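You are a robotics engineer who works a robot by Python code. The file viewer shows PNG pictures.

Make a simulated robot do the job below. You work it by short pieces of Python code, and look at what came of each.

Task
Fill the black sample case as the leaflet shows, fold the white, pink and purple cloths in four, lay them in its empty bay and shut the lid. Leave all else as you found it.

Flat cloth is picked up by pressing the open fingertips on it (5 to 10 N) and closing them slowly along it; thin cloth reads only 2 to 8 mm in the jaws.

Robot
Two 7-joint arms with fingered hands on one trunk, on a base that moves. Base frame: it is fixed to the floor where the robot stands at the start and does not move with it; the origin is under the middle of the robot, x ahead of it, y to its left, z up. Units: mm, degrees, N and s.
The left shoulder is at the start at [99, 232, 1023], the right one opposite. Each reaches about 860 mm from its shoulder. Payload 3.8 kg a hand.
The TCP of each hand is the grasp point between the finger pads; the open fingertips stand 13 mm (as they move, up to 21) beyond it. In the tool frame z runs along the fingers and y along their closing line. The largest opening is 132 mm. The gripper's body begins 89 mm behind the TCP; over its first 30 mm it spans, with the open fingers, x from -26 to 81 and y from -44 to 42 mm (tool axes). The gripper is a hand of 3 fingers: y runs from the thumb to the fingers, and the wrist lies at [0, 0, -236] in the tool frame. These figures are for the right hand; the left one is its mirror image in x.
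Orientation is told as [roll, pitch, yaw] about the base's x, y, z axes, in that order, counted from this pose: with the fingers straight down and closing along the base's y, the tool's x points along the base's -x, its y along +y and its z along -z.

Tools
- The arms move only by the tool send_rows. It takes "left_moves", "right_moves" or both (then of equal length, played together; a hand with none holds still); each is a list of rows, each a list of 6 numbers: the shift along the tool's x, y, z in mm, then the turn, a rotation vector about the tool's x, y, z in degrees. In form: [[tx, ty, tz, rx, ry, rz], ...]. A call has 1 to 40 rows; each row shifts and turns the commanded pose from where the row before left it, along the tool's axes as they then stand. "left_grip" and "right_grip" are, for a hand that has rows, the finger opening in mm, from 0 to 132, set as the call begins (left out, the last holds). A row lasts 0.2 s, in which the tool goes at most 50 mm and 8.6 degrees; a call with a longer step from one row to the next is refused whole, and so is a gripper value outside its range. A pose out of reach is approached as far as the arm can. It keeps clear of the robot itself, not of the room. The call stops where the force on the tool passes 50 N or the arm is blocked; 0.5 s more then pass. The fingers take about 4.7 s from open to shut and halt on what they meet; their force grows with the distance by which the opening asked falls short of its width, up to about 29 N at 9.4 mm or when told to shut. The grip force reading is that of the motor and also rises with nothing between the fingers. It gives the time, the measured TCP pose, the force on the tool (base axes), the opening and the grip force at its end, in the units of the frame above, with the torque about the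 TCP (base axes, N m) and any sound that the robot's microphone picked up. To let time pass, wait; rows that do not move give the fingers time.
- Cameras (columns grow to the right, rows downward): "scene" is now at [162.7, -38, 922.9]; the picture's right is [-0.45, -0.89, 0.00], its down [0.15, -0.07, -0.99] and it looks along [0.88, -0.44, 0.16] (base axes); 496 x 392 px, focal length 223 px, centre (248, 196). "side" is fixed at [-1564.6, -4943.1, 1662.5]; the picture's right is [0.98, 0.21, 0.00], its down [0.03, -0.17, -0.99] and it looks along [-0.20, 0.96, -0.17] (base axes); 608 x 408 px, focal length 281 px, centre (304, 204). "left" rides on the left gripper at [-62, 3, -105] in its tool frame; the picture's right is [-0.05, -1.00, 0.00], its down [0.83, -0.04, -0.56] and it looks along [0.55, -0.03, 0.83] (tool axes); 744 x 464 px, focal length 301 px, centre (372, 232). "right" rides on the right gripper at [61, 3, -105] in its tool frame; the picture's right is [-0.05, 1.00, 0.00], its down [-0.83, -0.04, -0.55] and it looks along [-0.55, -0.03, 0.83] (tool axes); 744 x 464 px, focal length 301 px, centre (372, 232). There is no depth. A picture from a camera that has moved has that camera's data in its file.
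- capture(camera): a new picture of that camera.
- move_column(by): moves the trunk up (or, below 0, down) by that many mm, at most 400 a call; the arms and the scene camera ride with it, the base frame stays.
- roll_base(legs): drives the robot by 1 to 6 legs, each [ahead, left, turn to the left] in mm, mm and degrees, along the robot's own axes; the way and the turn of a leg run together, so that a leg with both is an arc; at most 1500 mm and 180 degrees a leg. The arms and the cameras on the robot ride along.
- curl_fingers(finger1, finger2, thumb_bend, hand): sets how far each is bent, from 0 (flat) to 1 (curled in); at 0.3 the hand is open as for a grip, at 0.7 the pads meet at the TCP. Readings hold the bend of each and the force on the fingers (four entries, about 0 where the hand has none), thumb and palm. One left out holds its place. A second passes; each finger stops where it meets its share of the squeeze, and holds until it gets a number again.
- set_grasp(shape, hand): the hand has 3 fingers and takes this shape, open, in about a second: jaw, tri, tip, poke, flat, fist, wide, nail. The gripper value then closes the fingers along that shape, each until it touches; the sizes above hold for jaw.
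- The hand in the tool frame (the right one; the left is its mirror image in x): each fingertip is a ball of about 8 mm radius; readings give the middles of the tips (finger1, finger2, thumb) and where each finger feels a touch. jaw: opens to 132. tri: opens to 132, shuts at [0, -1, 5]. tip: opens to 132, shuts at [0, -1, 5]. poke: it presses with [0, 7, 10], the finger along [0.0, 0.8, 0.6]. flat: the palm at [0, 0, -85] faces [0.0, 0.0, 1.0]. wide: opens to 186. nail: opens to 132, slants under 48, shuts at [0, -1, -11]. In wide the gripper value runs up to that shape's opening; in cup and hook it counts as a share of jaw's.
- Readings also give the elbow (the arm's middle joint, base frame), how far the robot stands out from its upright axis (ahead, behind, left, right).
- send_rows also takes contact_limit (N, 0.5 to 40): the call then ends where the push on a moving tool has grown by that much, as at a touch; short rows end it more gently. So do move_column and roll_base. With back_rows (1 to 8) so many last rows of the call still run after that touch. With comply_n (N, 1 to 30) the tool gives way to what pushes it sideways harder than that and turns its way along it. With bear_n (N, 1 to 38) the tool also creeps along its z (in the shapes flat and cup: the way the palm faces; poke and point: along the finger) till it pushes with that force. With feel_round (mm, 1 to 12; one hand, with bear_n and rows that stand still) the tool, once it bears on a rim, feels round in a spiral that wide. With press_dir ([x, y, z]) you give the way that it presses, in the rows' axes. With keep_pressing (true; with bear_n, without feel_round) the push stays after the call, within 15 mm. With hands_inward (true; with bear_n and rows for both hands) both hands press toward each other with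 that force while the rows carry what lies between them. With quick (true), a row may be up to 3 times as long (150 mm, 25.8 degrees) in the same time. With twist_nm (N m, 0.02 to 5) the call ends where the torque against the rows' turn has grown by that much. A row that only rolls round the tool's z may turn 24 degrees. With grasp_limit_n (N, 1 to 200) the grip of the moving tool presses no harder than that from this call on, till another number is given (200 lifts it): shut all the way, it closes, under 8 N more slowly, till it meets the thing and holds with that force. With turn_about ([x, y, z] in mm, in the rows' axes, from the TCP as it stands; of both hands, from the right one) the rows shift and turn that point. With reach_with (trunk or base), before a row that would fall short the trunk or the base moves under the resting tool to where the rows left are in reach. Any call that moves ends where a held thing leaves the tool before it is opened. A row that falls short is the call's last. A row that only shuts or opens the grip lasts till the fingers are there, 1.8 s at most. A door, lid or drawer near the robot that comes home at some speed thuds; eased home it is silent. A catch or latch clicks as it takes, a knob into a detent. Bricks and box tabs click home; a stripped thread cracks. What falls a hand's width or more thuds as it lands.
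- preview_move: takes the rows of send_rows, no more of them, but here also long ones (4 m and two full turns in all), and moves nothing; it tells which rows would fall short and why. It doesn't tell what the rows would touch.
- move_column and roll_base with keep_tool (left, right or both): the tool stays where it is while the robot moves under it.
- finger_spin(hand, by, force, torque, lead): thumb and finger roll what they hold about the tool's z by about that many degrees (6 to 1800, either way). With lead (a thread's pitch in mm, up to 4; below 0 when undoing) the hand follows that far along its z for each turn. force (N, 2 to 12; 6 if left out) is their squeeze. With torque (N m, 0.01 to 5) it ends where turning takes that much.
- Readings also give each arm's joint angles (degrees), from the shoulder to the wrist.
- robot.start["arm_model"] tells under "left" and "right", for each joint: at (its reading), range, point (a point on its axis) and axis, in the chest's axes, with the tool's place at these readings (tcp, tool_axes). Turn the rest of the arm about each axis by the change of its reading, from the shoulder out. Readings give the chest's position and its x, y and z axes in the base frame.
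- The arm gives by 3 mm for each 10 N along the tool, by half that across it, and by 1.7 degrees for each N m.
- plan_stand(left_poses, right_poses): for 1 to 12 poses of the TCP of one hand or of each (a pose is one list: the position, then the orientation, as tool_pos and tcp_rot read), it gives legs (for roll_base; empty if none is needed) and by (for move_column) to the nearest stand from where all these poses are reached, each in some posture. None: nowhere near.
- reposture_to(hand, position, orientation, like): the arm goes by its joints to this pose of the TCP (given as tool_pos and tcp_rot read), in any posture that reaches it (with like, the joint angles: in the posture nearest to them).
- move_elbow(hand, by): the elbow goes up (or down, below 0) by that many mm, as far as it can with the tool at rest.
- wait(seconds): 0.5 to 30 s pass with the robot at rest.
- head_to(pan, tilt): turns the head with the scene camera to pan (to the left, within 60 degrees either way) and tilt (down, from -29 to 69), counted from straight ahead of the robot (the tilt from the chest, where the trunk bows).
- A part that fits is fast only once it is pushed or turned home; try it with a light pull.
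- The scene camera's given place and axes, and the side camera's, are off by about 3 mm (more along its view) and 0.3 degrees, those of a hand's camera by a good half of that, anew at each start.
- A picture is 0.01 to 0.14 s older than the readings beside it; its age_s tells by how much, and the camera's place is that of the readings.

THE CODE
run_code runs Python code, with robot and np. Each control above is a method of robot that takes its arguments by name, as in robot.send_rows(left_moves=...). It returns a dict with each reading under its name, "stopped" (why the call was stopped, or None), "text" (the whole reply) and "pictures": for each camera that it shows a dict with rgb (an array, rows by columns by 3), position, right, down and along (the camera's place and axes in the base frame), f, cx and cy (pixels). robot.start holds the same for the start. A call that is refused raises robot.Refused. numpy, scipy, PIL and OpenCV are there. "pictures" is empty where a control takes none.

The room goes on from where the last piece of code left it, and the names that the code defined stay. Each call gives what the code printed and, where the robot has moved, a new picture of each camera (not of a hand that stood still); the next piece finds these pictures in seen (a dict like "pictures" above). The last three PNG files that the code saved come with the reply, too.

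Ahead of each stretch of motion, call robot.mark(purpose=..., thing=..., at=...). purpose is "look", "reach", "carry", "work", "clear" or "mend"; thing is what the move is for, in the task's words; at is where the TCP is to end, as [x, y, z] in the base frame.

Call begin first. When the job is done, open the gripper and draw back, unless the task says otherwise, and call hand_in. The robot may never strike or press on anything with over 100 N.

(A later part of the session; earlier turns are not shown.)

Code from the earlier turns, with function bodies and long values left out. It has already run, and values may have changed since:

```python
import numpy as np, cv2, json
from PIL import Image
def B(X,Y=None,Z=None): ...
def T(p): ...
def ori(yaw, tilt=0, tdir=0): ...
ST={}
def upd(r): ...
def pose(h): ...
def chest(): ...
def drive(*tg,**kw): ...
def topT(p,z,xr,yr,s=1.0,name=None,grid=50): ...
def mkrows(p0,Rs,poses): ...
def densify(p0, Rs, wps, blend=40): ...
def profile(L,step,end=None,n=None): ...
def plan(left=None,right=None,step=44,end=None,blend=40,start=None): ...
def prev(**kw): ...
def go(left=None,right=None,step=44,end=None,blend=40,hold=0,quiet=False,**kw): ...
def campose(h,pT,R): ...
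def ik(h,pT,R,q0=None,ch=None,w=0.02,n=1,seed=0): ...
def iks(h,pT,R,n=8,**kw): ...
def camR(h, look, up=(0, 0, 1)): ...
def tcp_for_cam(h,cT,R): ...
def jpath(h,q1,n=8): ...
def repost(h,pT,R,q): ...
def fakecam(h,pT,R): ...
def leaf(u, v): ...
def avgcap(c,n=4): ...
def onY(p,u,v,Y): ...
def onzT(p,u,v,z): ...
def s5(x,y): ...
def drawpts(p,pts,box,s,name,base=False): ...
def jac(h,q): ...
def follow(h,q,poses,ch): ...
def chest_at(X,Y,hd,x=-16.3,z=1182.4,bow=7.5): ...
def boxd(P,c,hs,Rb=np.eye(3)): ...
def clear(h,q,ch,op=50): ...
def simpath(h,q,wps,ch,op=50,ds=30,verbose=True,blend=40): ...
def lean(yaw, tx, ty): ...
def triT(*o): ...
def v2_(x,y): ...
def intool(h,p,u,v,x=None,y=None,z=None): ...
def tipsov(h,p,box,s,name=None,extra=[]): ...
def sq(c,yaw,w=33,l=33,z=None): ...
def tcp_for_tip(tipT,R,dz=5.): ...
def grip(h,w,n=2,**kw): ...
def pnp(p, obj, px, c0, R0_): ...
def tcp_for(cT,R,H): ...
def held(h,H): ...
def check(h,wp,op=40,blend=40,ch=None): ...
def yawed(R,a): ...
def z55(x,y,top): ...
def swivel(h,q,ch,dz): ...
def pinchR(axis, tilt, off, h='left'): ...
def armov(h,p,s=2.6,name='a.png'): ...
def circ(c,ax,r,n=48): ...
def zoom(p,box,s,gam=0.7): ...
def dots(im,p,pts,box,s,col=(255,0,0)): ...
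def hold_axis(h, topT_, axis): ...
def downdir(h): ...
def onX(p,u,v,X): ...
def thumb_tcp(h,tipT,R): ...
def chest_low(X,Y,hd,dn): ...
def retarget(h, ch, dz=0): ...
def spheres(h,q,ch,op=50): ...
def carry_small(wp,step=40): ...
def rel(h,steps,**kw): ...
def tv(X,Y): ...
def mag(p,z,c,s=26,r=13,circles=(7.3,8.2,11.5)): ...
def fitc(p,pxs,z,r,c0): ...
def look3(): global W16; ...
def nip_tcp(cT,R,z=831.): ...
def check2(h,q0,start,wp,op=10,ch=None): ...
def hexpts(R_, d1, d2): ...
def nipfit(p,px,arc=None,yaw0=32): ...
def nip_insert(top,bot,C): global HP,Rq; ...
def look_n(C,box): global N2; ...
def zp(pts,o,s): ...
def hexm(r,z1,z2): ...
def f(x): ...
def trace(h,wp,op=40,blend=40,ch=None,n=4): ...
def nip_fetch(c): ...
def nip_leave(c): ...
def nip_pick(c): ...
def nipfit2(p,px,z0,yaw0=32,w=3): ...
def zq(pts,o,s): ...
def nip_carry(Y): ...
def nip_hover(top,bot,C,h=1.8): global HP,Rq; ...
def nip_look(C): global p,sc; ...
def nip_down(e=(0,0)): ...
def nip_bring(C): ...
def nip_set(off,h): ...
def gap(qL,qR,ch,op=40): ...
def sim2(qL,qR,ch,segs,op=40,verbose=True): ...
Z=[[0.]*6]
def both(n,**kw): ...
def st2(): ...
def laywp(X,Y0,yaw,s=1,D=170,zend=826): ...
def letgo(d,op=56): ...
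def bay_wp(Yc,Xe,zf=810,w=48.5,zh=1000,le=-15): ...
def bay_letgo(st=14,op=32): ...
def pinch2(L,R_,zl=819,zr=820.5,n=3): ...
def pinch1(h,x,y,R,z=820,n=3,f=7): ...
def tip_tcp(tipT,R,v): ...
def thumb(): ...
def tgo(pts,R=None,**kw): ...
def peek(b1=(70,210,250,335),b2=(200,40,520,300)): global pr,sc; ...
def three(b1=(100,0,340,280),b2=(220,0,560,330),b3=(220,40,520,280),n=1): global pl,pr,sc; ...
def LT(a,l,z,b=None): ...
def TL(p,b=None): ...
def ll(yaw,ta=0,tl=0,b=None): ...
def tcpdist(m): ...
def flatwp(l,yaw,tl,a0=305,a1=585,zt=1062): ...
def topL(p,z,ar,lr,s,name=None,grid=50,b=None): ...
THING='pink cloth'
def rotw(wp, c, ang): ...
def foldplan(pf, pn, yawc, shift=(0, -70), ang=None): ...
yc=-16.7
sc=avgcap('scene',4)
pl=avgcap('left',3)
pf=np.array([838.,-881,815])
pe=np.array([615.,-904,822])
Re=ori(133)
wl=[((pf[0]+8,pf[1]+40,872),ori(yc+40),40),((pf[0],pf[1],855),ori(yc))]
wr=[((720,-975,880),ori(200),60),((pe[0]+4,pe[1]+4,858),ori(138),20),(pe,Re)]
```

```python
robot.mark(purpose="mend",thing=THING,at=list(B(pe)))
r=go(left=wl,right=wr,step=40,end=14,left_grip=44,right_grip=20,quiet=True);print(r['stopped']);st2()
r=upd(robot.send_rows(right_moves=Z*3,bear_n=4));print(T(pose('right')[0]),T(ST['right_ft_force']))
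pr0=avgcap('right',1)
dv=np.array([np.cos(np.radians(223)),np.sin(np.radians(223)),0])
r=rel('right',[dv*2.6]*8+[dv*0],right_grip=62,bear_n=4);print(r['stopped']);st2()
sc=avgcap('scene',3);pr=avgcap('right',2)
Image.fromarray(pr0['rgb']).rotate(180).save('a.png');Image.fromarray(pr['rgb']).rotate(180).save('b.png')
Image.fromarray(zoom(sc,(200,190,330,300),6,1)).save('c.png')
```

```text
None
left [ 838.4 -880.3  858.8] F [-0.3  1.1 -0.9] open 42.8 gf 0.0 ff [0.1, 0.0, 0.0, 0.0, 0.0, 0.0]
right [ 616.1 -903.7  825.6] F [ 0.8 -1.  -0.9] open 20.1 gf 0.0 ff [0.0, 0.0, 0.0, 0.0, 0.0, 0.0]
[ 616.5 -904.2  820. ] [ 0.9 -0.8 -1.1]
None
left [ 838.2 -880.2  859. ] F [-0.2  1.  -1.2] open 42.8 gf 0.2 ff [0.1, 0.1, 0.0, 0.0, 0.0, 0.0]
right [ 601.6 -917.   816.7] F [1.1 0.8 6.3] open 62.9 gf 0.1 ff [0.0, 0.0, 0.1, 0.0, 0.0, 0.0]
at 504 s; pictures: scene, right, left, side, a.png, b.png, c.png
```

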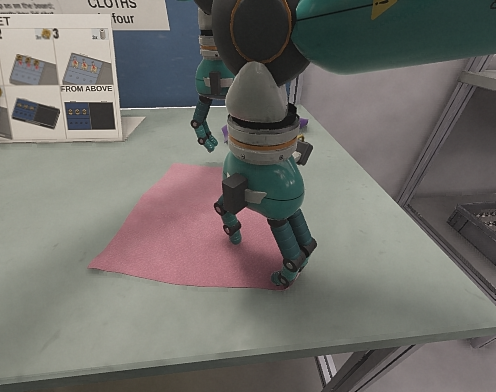

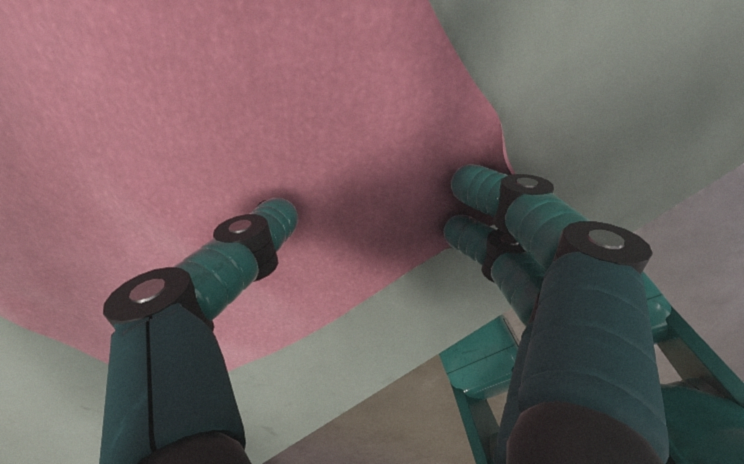

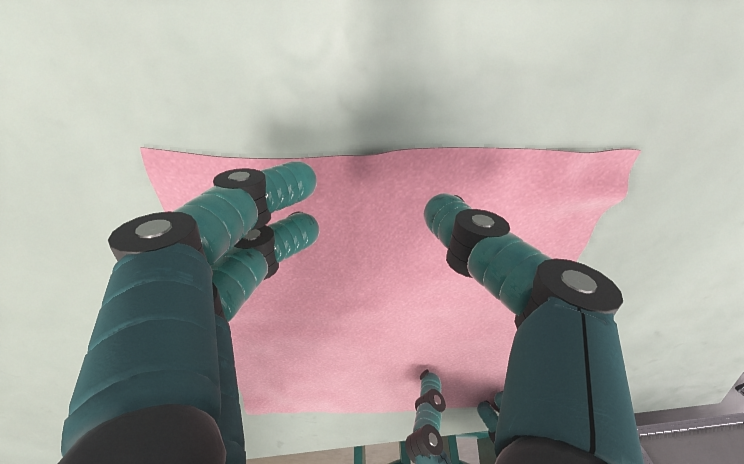

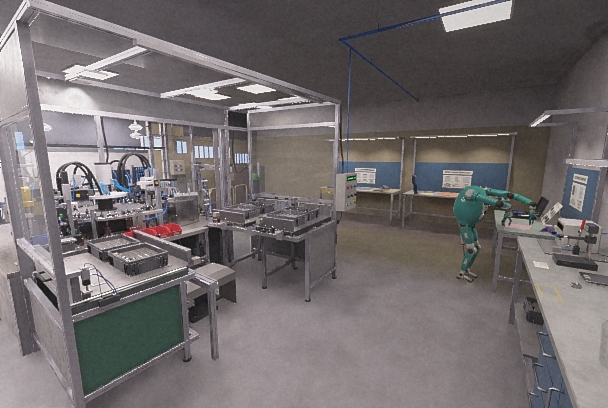

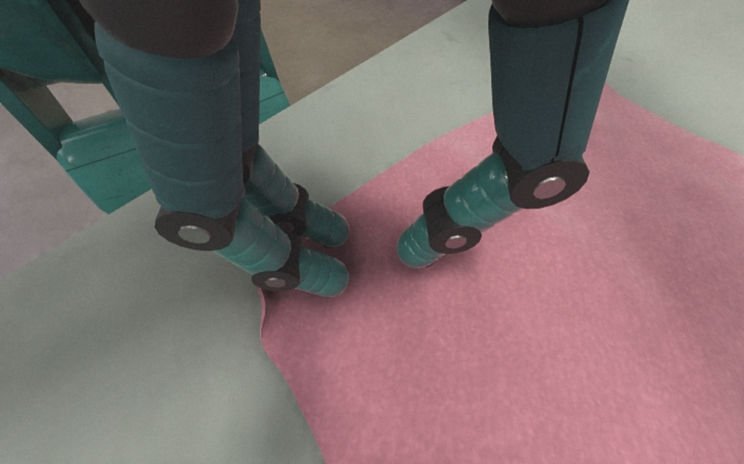

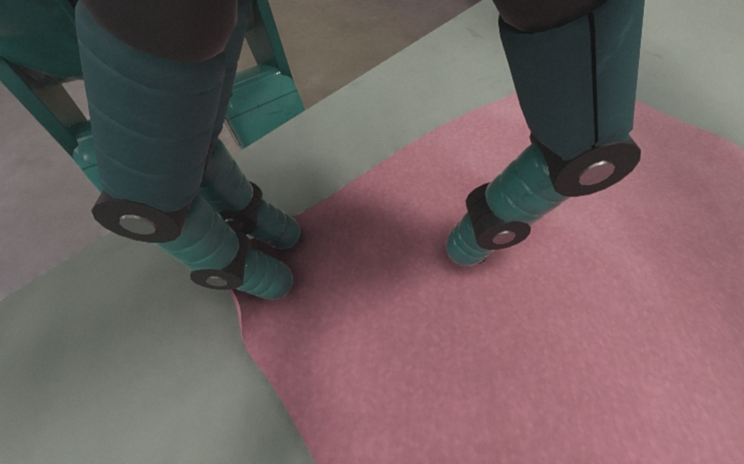

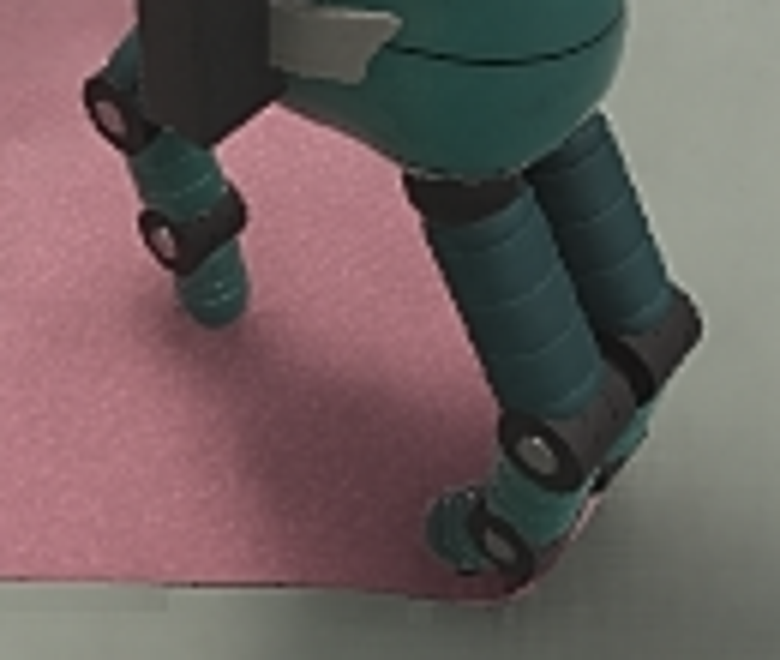

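```python
r=rel('right',[dv*2.7]*6+[dv*0],right_grip=95,bear_n=5);print(r['stopped']);st2()
sc=avgcap('scene',3);pr=avgcap('right',2)
Image.fromarray(pr['rgb']).rotate(180).save('b.png')
Image.fromarray(zoom(sc,(200,200,340,320),6,1)).save('c.png')
```

```text
None
left [ 838.3 -880.9  858.8] F [-0.9  1.5 -0.9] open 42.8 gf 0.1 ff [0.0, 0.1, 0.1, 0.0, 0.0, 0.0]
right [ 588.6 -929.   815.2] F [-0.2 -1.7  4.1] open 42.8 gf 4.2 ff [0.2, 0.1, 0.1, 0.0, 0.0, 0.1]
at 506 s; pictures: scene, right, side, b.png, c.png
```

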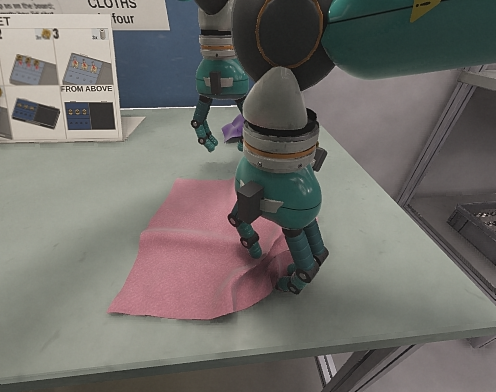

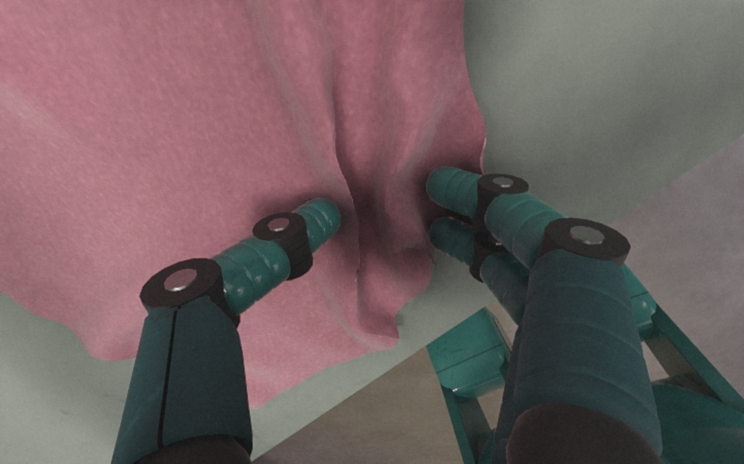

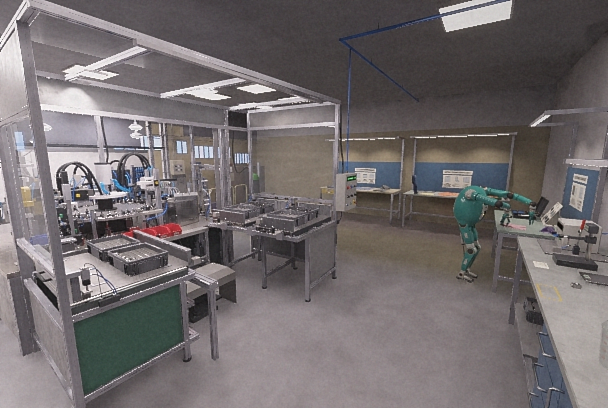

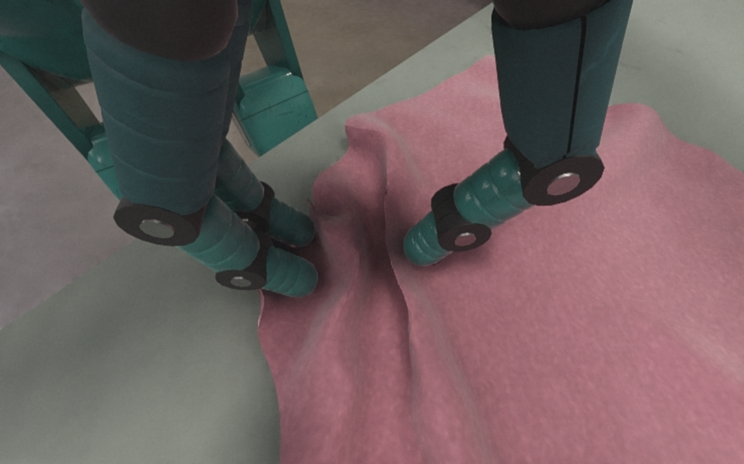

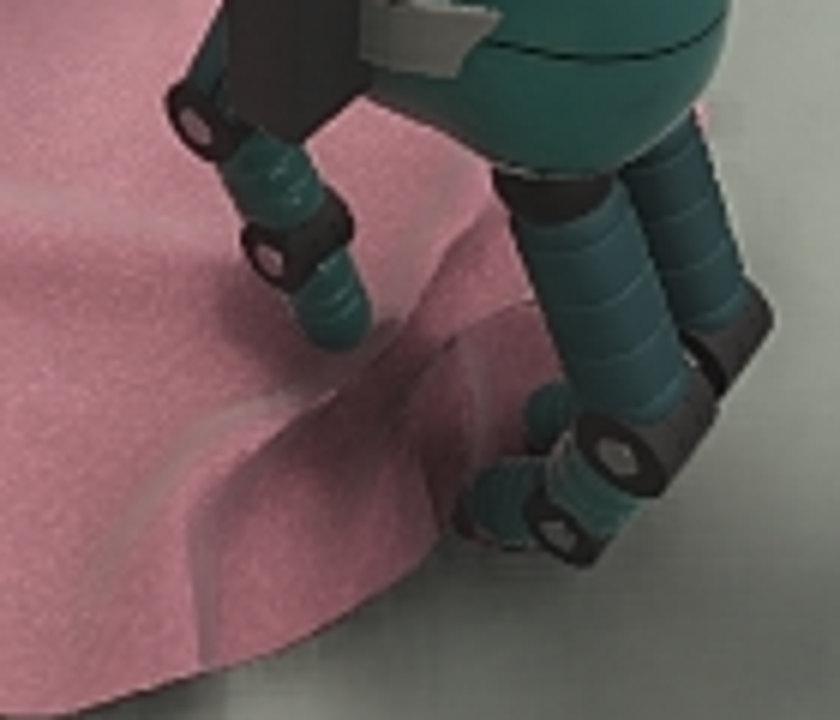

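```python
print(r['text'])
topT(sc,806,(480,950),(-1100,-620),1.8,'c.png')
```

```text
t: 506.2
left_tool_pos: [463.0, -1124.4, 858.8]
left_tcp_rot: [-0.1, -0.6, -37.8]
left_ft_force: [-0.3, 1.7, -0.9]
left_wrist_torque: [-0.45, 0.0, -0.1]
left_opening: 42.8
left_gripper_force: 0.1
left_shape: tip
left_bend: [0.57, 0.57, 0.57]
left_finger forces: [0.0, 0.1, 0.1, 0.0, 0.0, 0.0]
left_fingertips: [[-12.8, 30.4, 5.3], [11.8, 30.9, 4.9], [0.0, -30.7, 4.6]]
left_joint angles: [88.4, 26.7, -85.9, 45.5, -83.9, 75.7, -56.8]
left_elbow: [339.0, -858.1, 1162.0]
right_tool_pos: [212.8, -1079.0, 815.2]
right_tcp_rot: [0.4, 0.4, 111.6]
right_ft_force: [-0.8, -1.5, 4.1]
right_wrist_torque: [0.11, 0.32, 0.01]
right_opening: 42.8
right_gripper_force: 4.2
right_shape: jaw
right_bend: [0.56, 0.55, 0.6]
right_finger forces: [0.2, 0.1, 0.1, 0.0, 0.0, 0.1]
right_fingertips: [[12.3, 31.2, 4.0], [-12.2, 33.5, 4.2], [0.4, -21.8, 2.6]]
right_joint angles: [78.9, 26.9, -82.2, 98.6, -106.0, 80.5, 31.8]
right_elbow: [17.1, -1293.8, 1111.0]
right joints allow a turn about the tool's z of: [160.0, -200.0]
trunk travel left (down, up): [-483.0, -1.0]
robot x, y, heading: [-95.7, -872.2, -35.1]
stands out: [680.0, 280.0, 340.0, 340.0]
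chest position: [-108.9, -862.9, 1184.4]
chest axes: [[0.8115, -0.5731, -0.1141], [0.5769, 0.8168, 0.0001], [0.0931, -0.0659, 0.9935]]
head pan, tilt: [8.0, 38.0]
stops so far: 1
at 506 s; pictures: c.png
```

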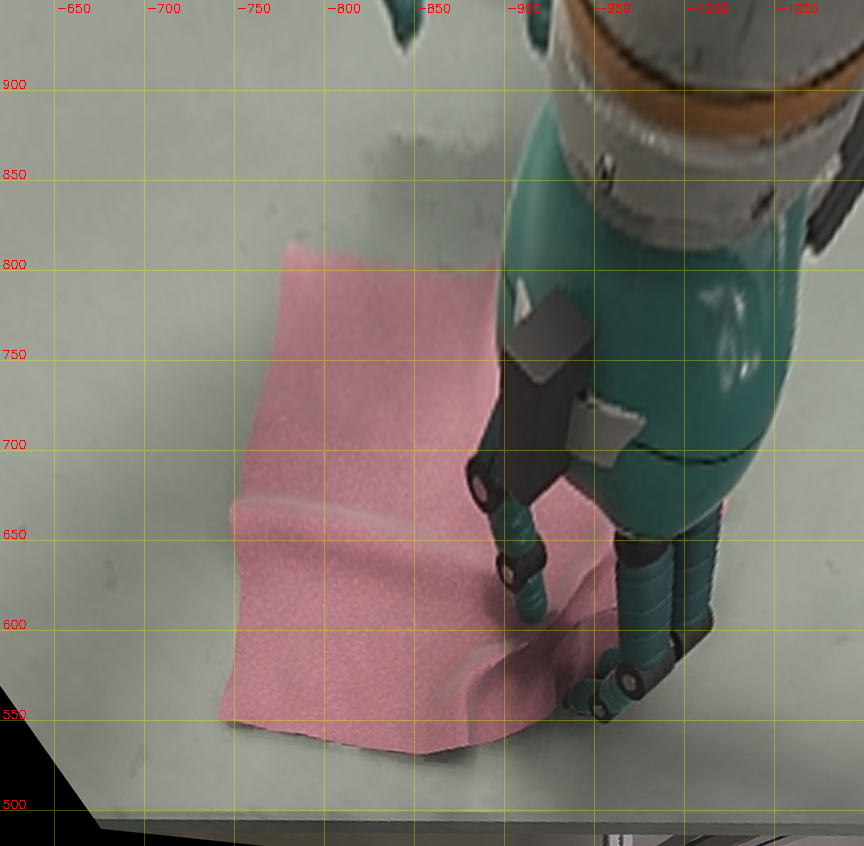

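```python
r=upd(robot.wait(seconds=0.5));st2();print(ST['right_bend'],ST['right_fingertips'],r['t'])
sc=avgcap('scene',3);pr=avgcap('right',2);pl=avgcap('left',2)
Image.fromarray(pr['rgb']).rotate(180).save('b.png');Image.fromarray(pl['rgb']).rotate(180).save('a.png')
topT(pl,803,(480,950),(-1100,-620),1.8,'c.png')
```

```text
left [ 838.2 -880.7  858.9] F [-0.3  1.2 -0.9] open 42.8 gf 0.0 ff [0.1, 0.1, 0.0, 0.1, 0.1, 0.0]
right [ 588.6 -929.1  815.7] F [-0.2 -1.5  5.8] open 39.1 gf 0.8 ff [0.0, 0.0, 0.0, 0.1, 0.1, 0.0]
[0.57, 0.55, 0.61] [[11.6, 30.2, 4.5], [-12.1, 32.1, 4.5], [0.2, -22.1, 3.5]] 506.9
at 507 s; pictures: scene, side, b.png, a.png, c.png
```

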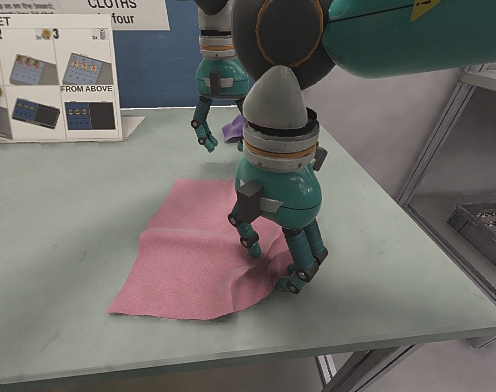

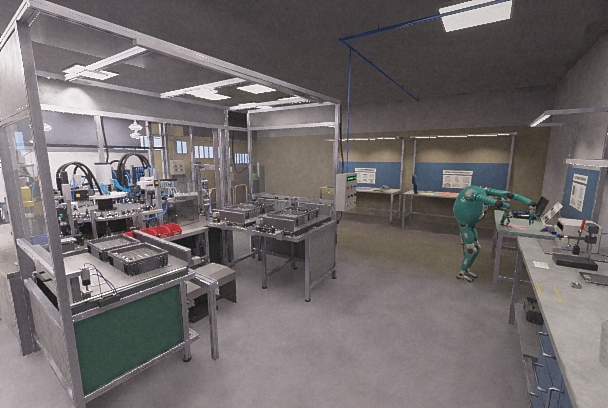

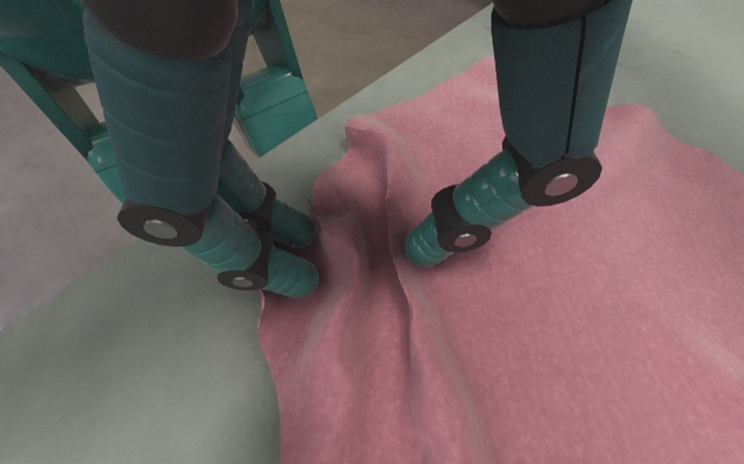

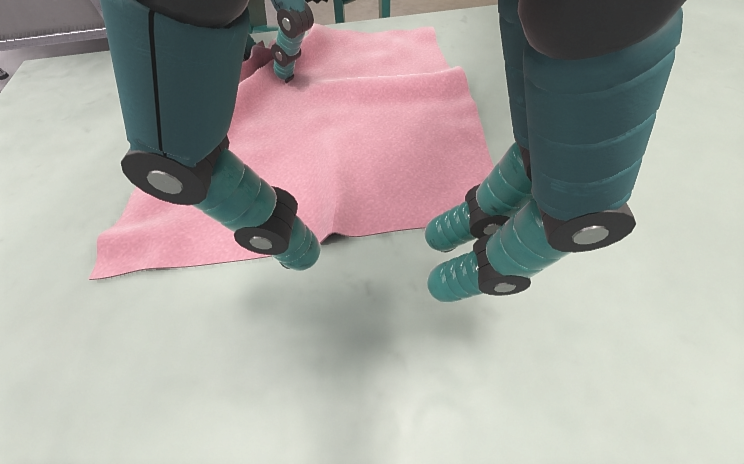

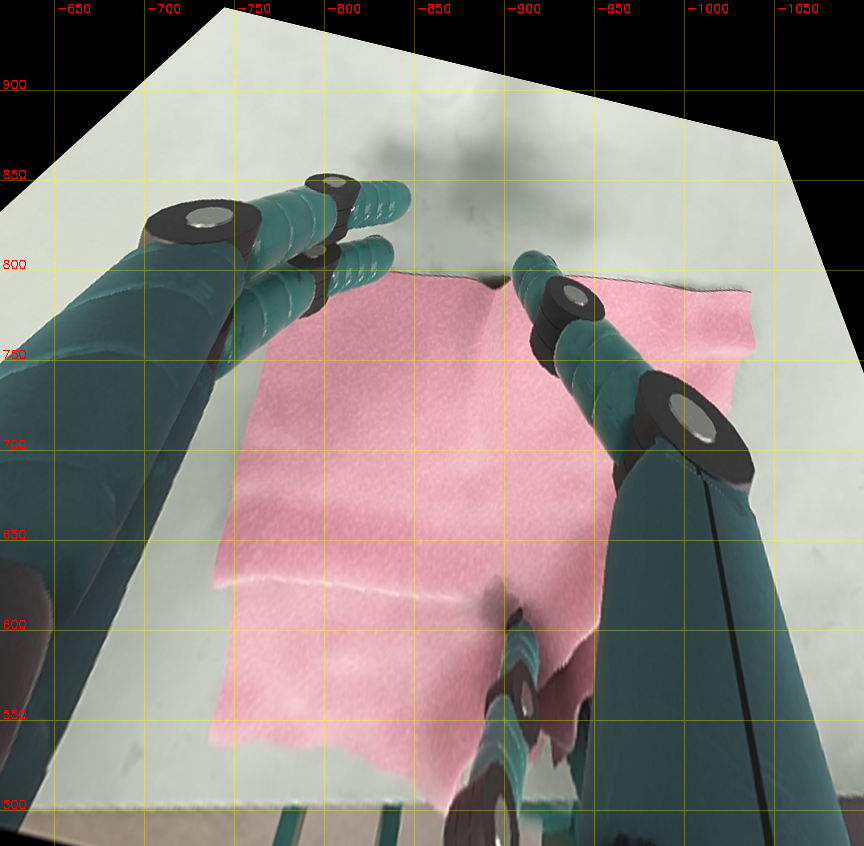

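```python
dv2=np.array([np.cos(np.radians(227)),np.sin(np.radians(227)),0])
robot.mark(purpose="mend",thing=THING,at=list(B(T(pose('right')[0])+dv2*18)))
r=rel('right',[dv2*2.6]*7,right_grip=76);print(r['stopped'],r['t']);st2();print(ST['right_bend'],ST['right_fingertips'])
sc=avgcap('scene',3);pr=avgcap('right',2);pl=avgcap('left',2)
Image.fromarray(pr['rgb']).rotate(180).save('b.png')
topT(sc,806,(480,950),(-1100,-620),1.8,'c.png')
```

```text
None 508.8
left [ 838.4 -880.6  858.7] F [-0.3  1.5 -1.1] open 42.8 gf 0.1 ff [0.0, 0.0, 0.0, 0.0, 0.0, 0.0]
right [ 577.2 -941.6  816.2] F [1.7 0.3 3.9] open 77.5 gf 0.0 ff [0.0, 0.0, 0.0, 0.0, 0.1, 0.0]
[0.46, 0.47, 0.46] [[11.7, 47.1, 5.3], [-12.2, 45.7, 4.9], [-0.3, -47.3, 3.4]]
at 509 s; pictures: scene, right, side, b.png, c.png
```

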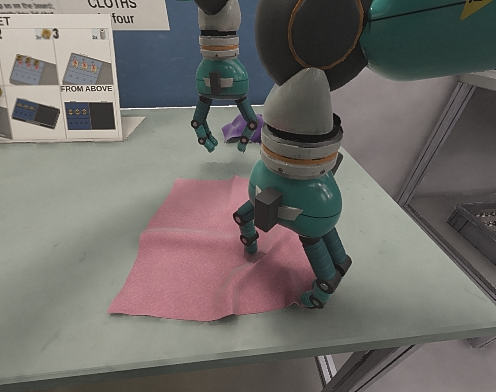

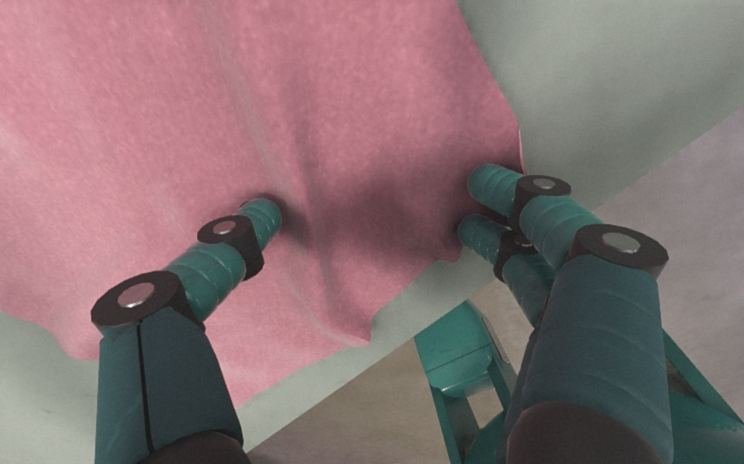

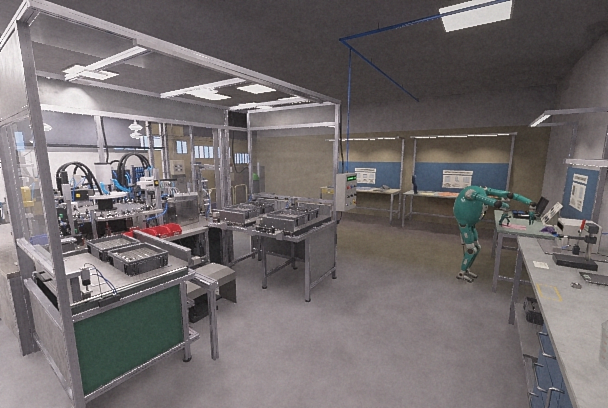

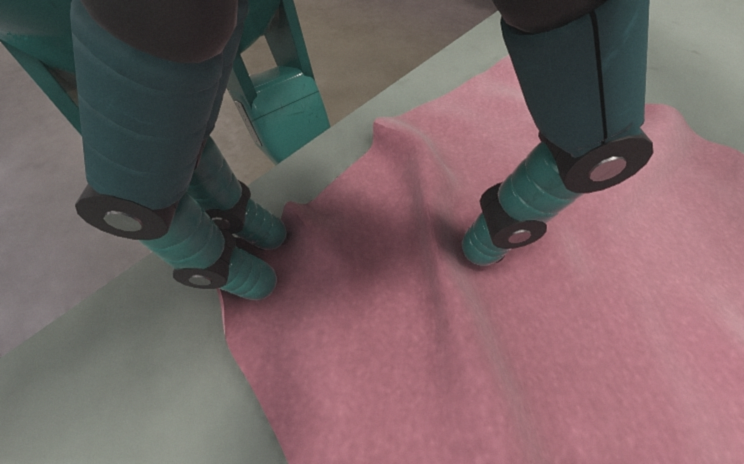

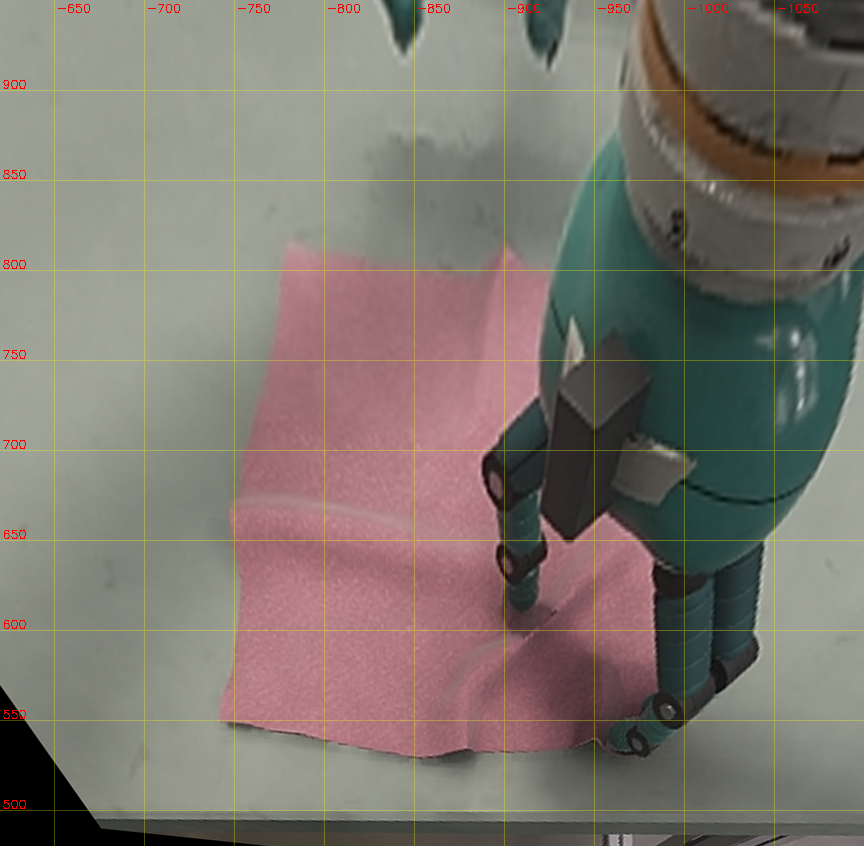

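```python
r=rel('right',[dv2*2.5]*2,right_grip=87);print(r['stopped'],r['t']);st2();print(ST['right_bend'],ST['right_fingertips'])
pr=avgcap('right',1);Image.fromarray(pr['rgb']).rotate(180).save('a.png')
p0=T(pose('right')[0])
robot.mark(purpose="reach",thing=THING,at=list(B(np.array([558.,-872,815]))))
r=go(right=[(p0+dv2*3+(0,0,12),ori(133),8),(p0+dv2*4+(0,0,45),ori(140),25),((560,-880,868),ori(173))],step=30,end=14,quiet=True);print(r['stopped']);st2()
sc=avgcap('scene',3);pr=avgcap('right',2);pl=avgcap('left',2)
topT(pr,803,(480,950),(-1100,-620),1.8,'b.png')
topT(sc,806,(480,950),(-1100,-620),1.8,'c.png')
```

```text
None 509.7
left [ 838.4 -880.7  858.9] F [-0.5  1.2 -1.2] open 42.8 gf 0.0 ff [0.0, 0.1, 0.0, 0.1, 0.1, 0.0]
right [ 573.6 -945.   816. ] F [2.  0.2 3.3] open 86.2 gf 0.0 ff [0.0, 0.0, 0.0, 0.1, 0.1, 0.1]
[0.44, 0.42, 0.45] [[12.3, 50.6, 5.3], [-11.9, 55.1, 5.3], [-0.5, -52.1, 4.4]]
None
left [ 838.5 -880.8  858.8] F [-0.6  1.2 -1. ] open 42.8 gf 0.1 ff [0.0, 0.1, 0.1, 0.0, 0.0, 0.0]
right [ 559.8 -881.4  865.6] F [ 0.8 -0.9 -1. ] open 88.7 gf 0.1 ff [0.1, 0.0, 0.1, 0.0, 0.1, 0.0]
at 512 s; pictures: scene, right, side, a.png, b.png, c.png
```

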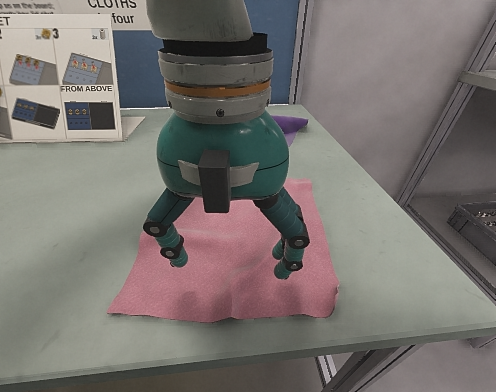

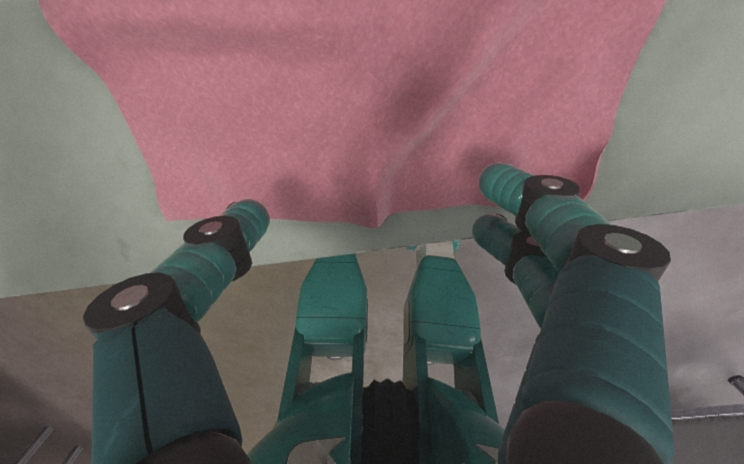

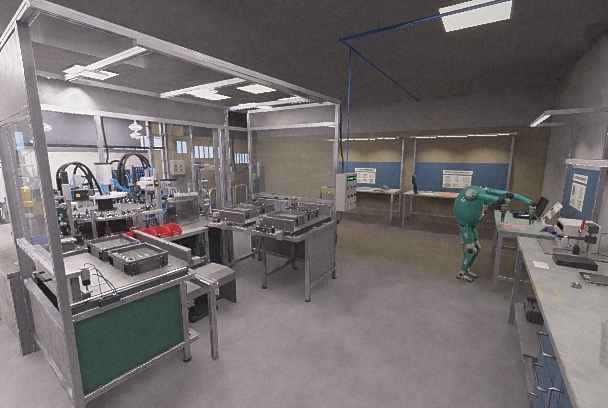

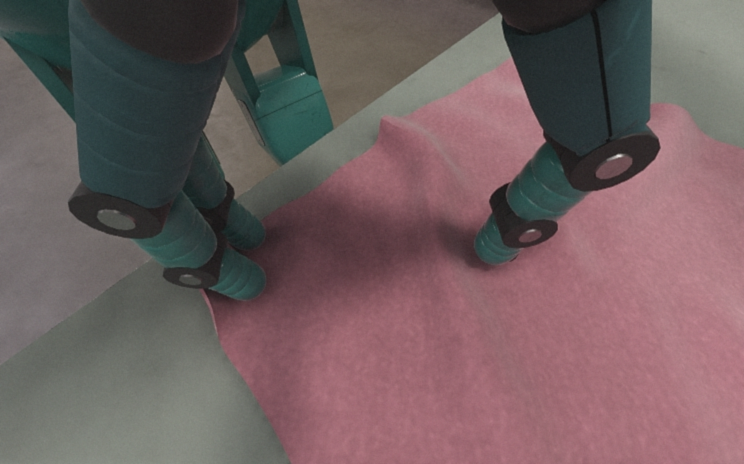

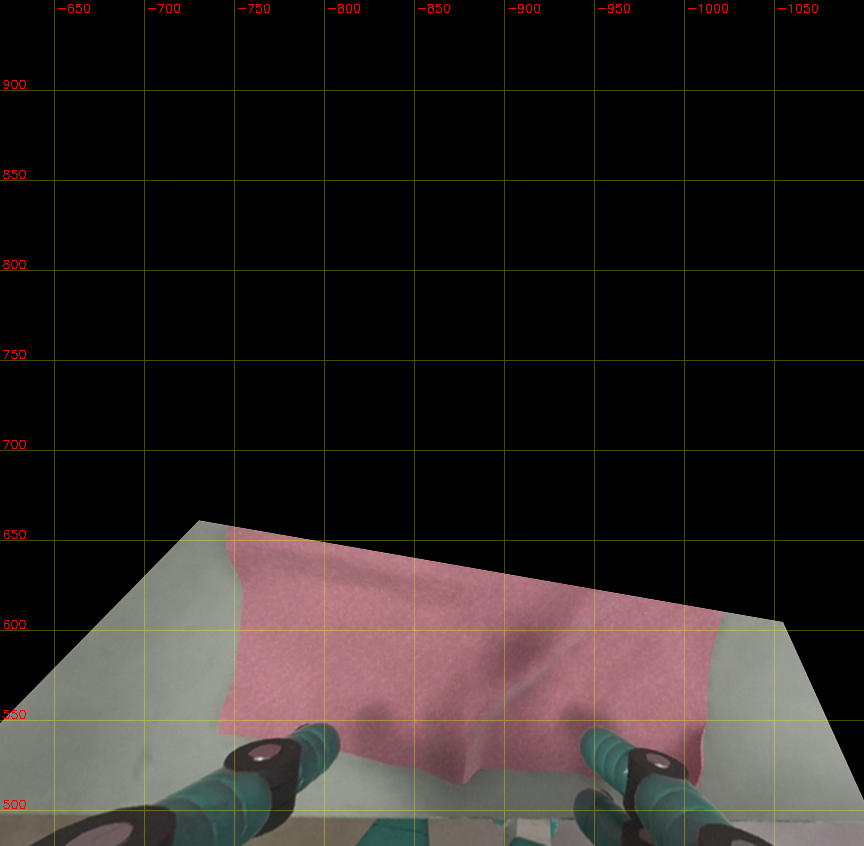

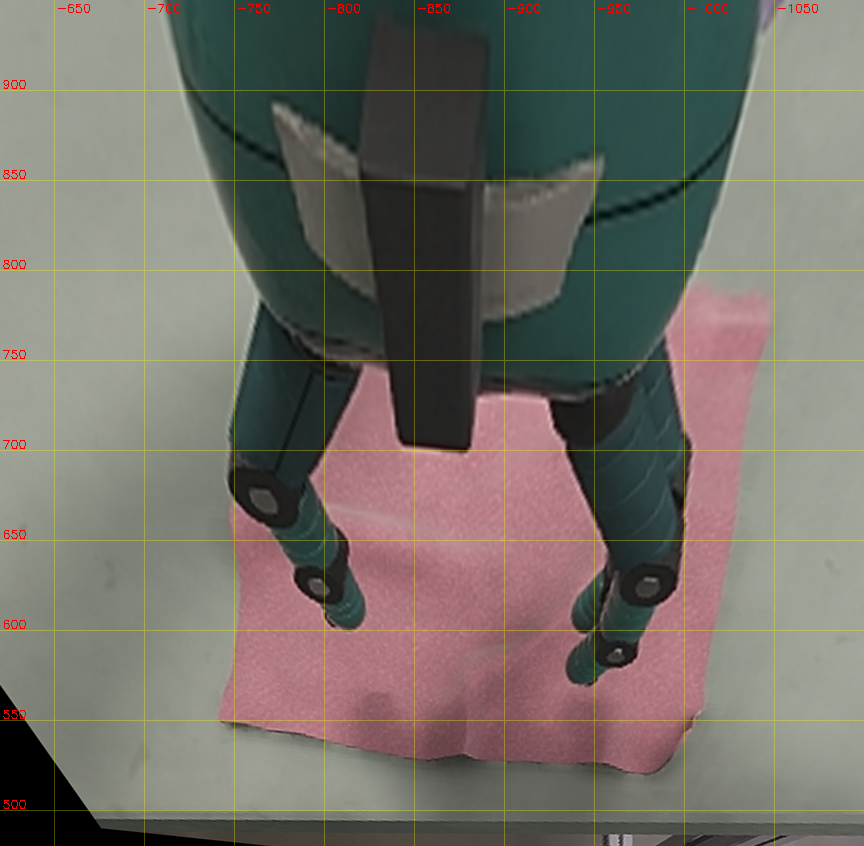

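```python
pf=np.array([775.,-902,815]);pn=np.array([554.,-879,815]);yc=-7
qL,qR=ST['left_joint angles'],ST['right_joint angles']
for sh,an in[((55,-85),-10),((60,-70),-10)]:
    lift,lay=foldplan(pf,pn,yc,shift=sh,ang=an)
    print(sh,an)
    segs=[([((pf[0],pf[1],842),ori(yc))],[((pn[0],pn[1],842),ori(yc+180))]),([(pf,ori(yc))],[(pn,ori(yc+180))]),tuple(lift),tuple(lay)]
    sim2(qL,qR,chest(),segs,44)
```

```text
(55, -85) -10
gap (105, 'fore', 'fore')
   l err 0 mg 40 (29, 'table', 'fing') q [ 88  31 -88  65 -87  73 -32] elb [ 630 -655 1165]
   r err 0 mg 33 (29, 'table', 'fing') q [  84   22  -84  103 -103   81    2] elb [  500 -1168  1132]
gap (104, 'fore', 'fore')
   l err 0 mg 43 (2, 'table', 'fing') q [ 86  29 -89  62 -88  71 -33] elb [ 627 -661 1149]
   r err 0 mg 35 (2, 'table', 'fing') q [  82   21  -86  101 -106   79    1] elb [  497 -1165  1116]
gap (8, 'fore', 'fore')
   l err 8 mg 2 (27, 'table', 'fing') q [103   0 -83   4 -79  89 -61] elb [ 558 -832 1202]
   r err 0 mg 26 (26, 'table', 'fing') q [ 92  38 -73 105 -88  89  -8] elb [  480 -1236  1211]
gap (-29, 'fore', 'fore')
   l err 23 mg 0 (-2, 'table', 'fing') q [ 82  17 -71   2 -71  80 -91] elb [ 608 -718 1118]
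   r err 0 mg 8 (3, 'table', 'fing') q [ 94 -15 -88  42 -96  93 -17] elb [ 483 -955 1130]
(60, -70) -10
gap (105, 'fore', 'fore')
   l err 0 mg 40 (29, 'table', 'fing') q [ 88  31 -88  65 -87  73 -32] elb [ 630 -655 1165]
   r err 0 mg 33 (29, 'table', 'fing') q [  84   22  -84  103 -103   81    2] elb [  500 -1168  1132]
gap (104, 'fore', 'fore')
   l err 0 mg 43 (2, 'table', 'fing') q [ 86  29 -89  62 -88  71 -33] elb [ 627 -661 1149]
   r err 0 mg 35 (2, 'table', 'fing') q [  82   21  -86  101 -106   79    1] elb [  497 -1165  1116]
gap (9, 'fore', 'fore')
   l err 7 mg 6 (26, 'table', 'fing') q [103   3 -83   8 -79  89 -61] elb [ 569 -818 1204]
   r err 0 mg 26 (25, 'table', 'fing') q [ 93  35 -73 103 -88  89  -8] elb [  487 -1222  1210]
gap (-33, 'fore', 'fore')
   l err 21 mg 0 (-1, 'table', 'fing') q [ 82  18 -71   2 -71  80 -92] elb [ 611 -710 1118]
   r err 0 mg 1 (3, 'table', 'fing') q [ 95 -22 -88  31 -96  93 -23] elb [ 466 -924 1127]
at 512 s; pictures: none, as the robot has not moved
```

```python
for sh,an in[((15,-65),-10),((15,-55),-12),((20,-65),-14)]:
    lift,lay=foldplan(pf,pn,yc,shift=sh,ang=an)
    print(sh,an)
    q0=sim2(qL,qR,chest(),[([(pf,ori(yc))],[(pn,ori(yc+180))])],44,verbose=False)
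    sim2(*q0,chest(),[tuple(lift),tuple(lay)],10)
```

```text
(15, -65) -10
gap (83, 'fore', 'fore')
   l err 0 mg 29 (24, 'table', 'fing') q [101  21 -83  49 -80  86 -38] elb [ 615 -728 1225]
   r err 0 mg 25 (23, 'table', 'fing') q [ 93  36 -72 112 -88  90   1] elb [  485 -1226  1210]
gap (53, 'fore', 'fore')
   l err 0 mg 33 (9, 'table', 'fing') q [ 74  49 -77  68 -76  62 -58] elb [ 614 -535 1133]
   r err 0 mg 7 (9, 'table', 'fing') q [ 94 -16 -88  49 -95  94  -9] elb [ 481 -950 1130]
(15, -55) -12
gap (78, 'fore', 'fore')
   l err 0 mg 29 (27, 'table', 'fing') q [100  23 -83  51 -80  86 -40] elb [ 618 -720 1226]
   r err 0 mg 25 (26, 'table', 'fing') q [ 93  34 -72 110 -89  90   4] elb [  491 -1214  1208]
gap (40, 'fore', 'fore')
   l err 0 mg 33 (9, 'table', 'fing') q [ 74  48 -76  65 -75  64 -62] elb [ 615 -539 1132]
   r err 0 mg 2 (9, 'table', 'fing') q [ 95 -21 -88  39 -94  94 -13] elb [ 468 -925 1128]
(20, -65) -14
gap (65, 'fore', 'fore')
   l err 0 mg 29 (25, 'table', 'fing') q [101  19 -83  45 -80  86 -44] elb [ 611 -741 1223]
   r err 0 mg 25 (23, 'table', 'fing') q [ 93  35 -72 110 -89  90   4] elb [  489 -1219  1208]
gap (27, 'fore', 'fore')
   l err 0 mg 32 (9, 'table', 'fing') q [ 75  44 -76  59 -75  66 -66] elb [ 619 -562 1128]
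   r err 0 mg 2 (9, 'table', 'fing') q [ 95 -21 -87  36 -94  94 -14] elb [ 468 -926 1128]
at 512 s; pictures: none, as the robot has not moved
```

```python
lift,lay=foldplan(pf,pn,yc,shift=(15,-65),ang=-10)
robot.mark(purpose="reach",thing=THING,at=list(B(pf)))
r=go(left=[((pf[0]+4,pf[1],848),ori(yc),15),((pf[0],pf[1],817.5),ori(yc))],right=[((pn[0],pn[1],852),ori(yc+180),10),((pn[0],pn[1],819.5),ori(yc+180))],step=12,end=10,quiet=True,left_grip=44,right_grip=44);print(r['stopped']);st2()
robot.mark(purpose="work",thing=THING,at=list(B(pf)))
r=both(4,bear_n=8);st2()
pr=avgcap('right',1);pl=avgcap('left',1)
Image.fromarray(pr['rgb']).rotate(180).save('b.png');Image.fromarray(pl['rgb']).rotate(180).save('a.png')
```

```text
None
left [ 774.9 -901.5  817.6] F [-0.6  1.2 -1.1] open 42.8 gf 0.0 ff [0.0, 0.0, 0.0, 0.0, 0.1, 0.0]
right [ 553.6 -878.6  819.7] F [ 0.7 -0.7 -1. ] open 44.3 gf 0.0 ff [0.0, 0.0, 0.0, 0.0, 0.1, 0.0]
left [ 775.2 -901.8  813.9] F [-0.6  2.9 11.7] open 44.0 gf 0.1 ff [0.0, 0.1, 0.1, 0.0, 0.1, 0.0]
right [ 553.9 -878.3  815.8] F [ 1.5 -2.3 13.1] open 45.0 gf 0.1 ff [0.0, 0.0, 0.0, 0.1, 0.1, 0.1]
at 516 s; pictures: scene, right, left, side, b.png, a.png
```

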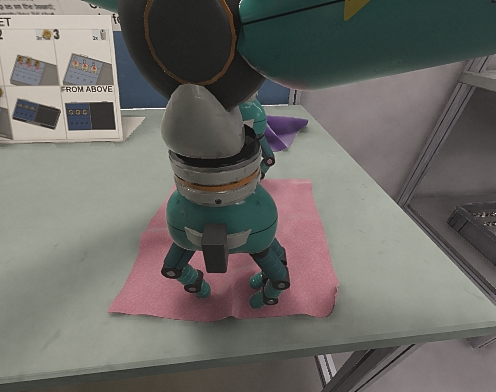

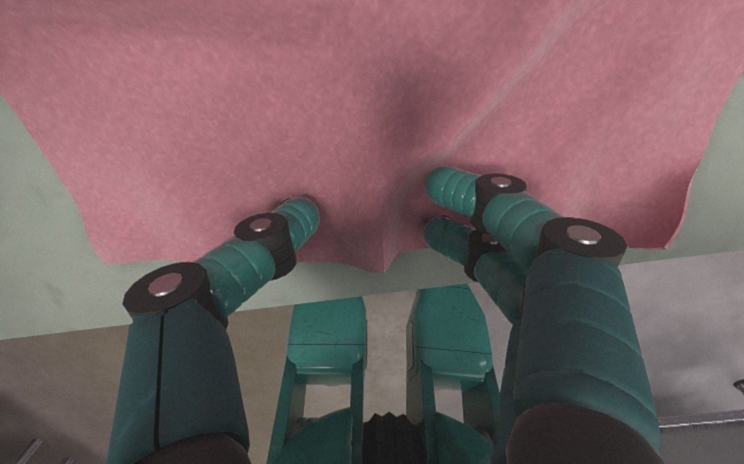

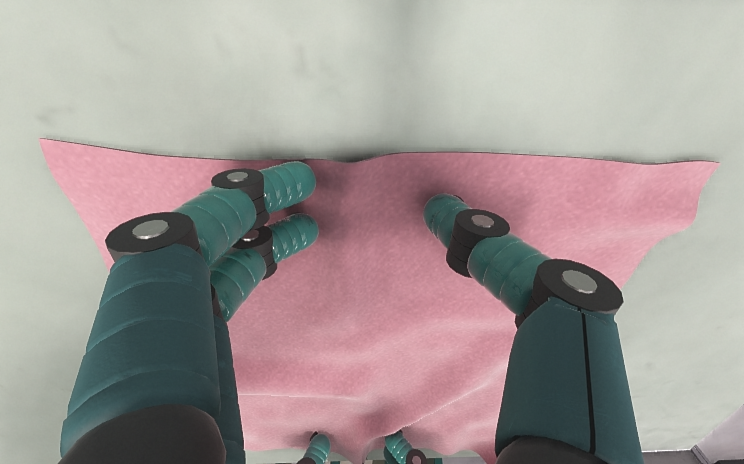

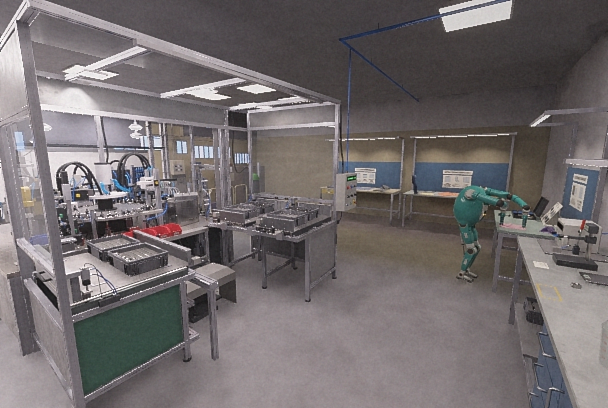

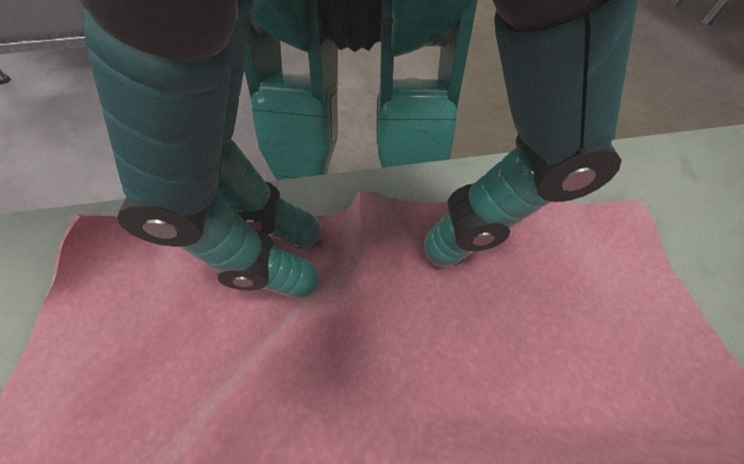

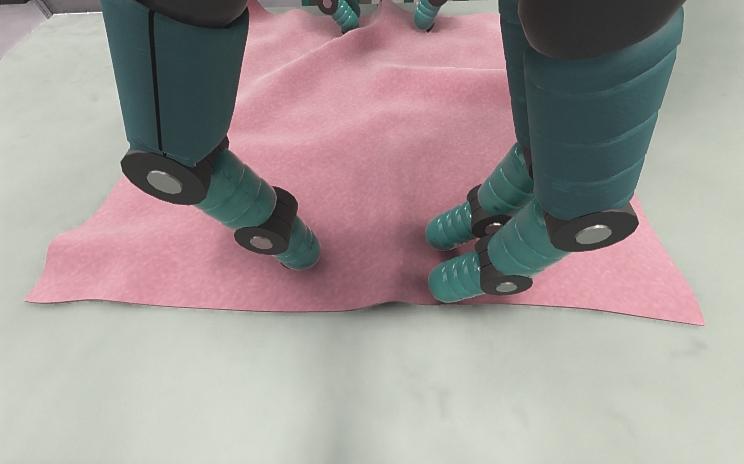

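```python
r=both(3,bear_n=8,left_grip=0,right_grip=0);print(r['stopped'],r['t']);st2();print(ST['left_fingertips'],ST['right_fingertips'])
pr=avgcap('right',1);pl=avgcap('left',1)
Image.fromarray(zoom(pr,(220,100,520,340),3,0.9)).rotate(180).save('b.png');Image.fromarray(zoom(pl,(220,100,520,340),3,1)).rotate(180).save('a.png')
```

```text
None 519.7
left [ 775.3 -902.3  813.7] F [-1.5  2.7  9. ] open 0.0 gf 29.1 ff [0.0, 0.0, 0.0, 0.0, 0.1, 0.0]
right [ 554.2 -878.5  815.3] F [ 0.8 -2.9  8.9] open 0.0 gf 29.6 ff [0.0, 0.0, 0.0, 0.0, 0.1, 0.0]
[[-11.6, 4.8, 4.5], [12.3, 4.7, 5.0], [0.3, -8.9, 3.8]] [[12.3, 4.1, 5.2], [-12.2, 3.7, 3.7], [-0.2, -7.1, 2.8]]
at 520 s; pictures: scene, right, left, side, b.png, a.png
```

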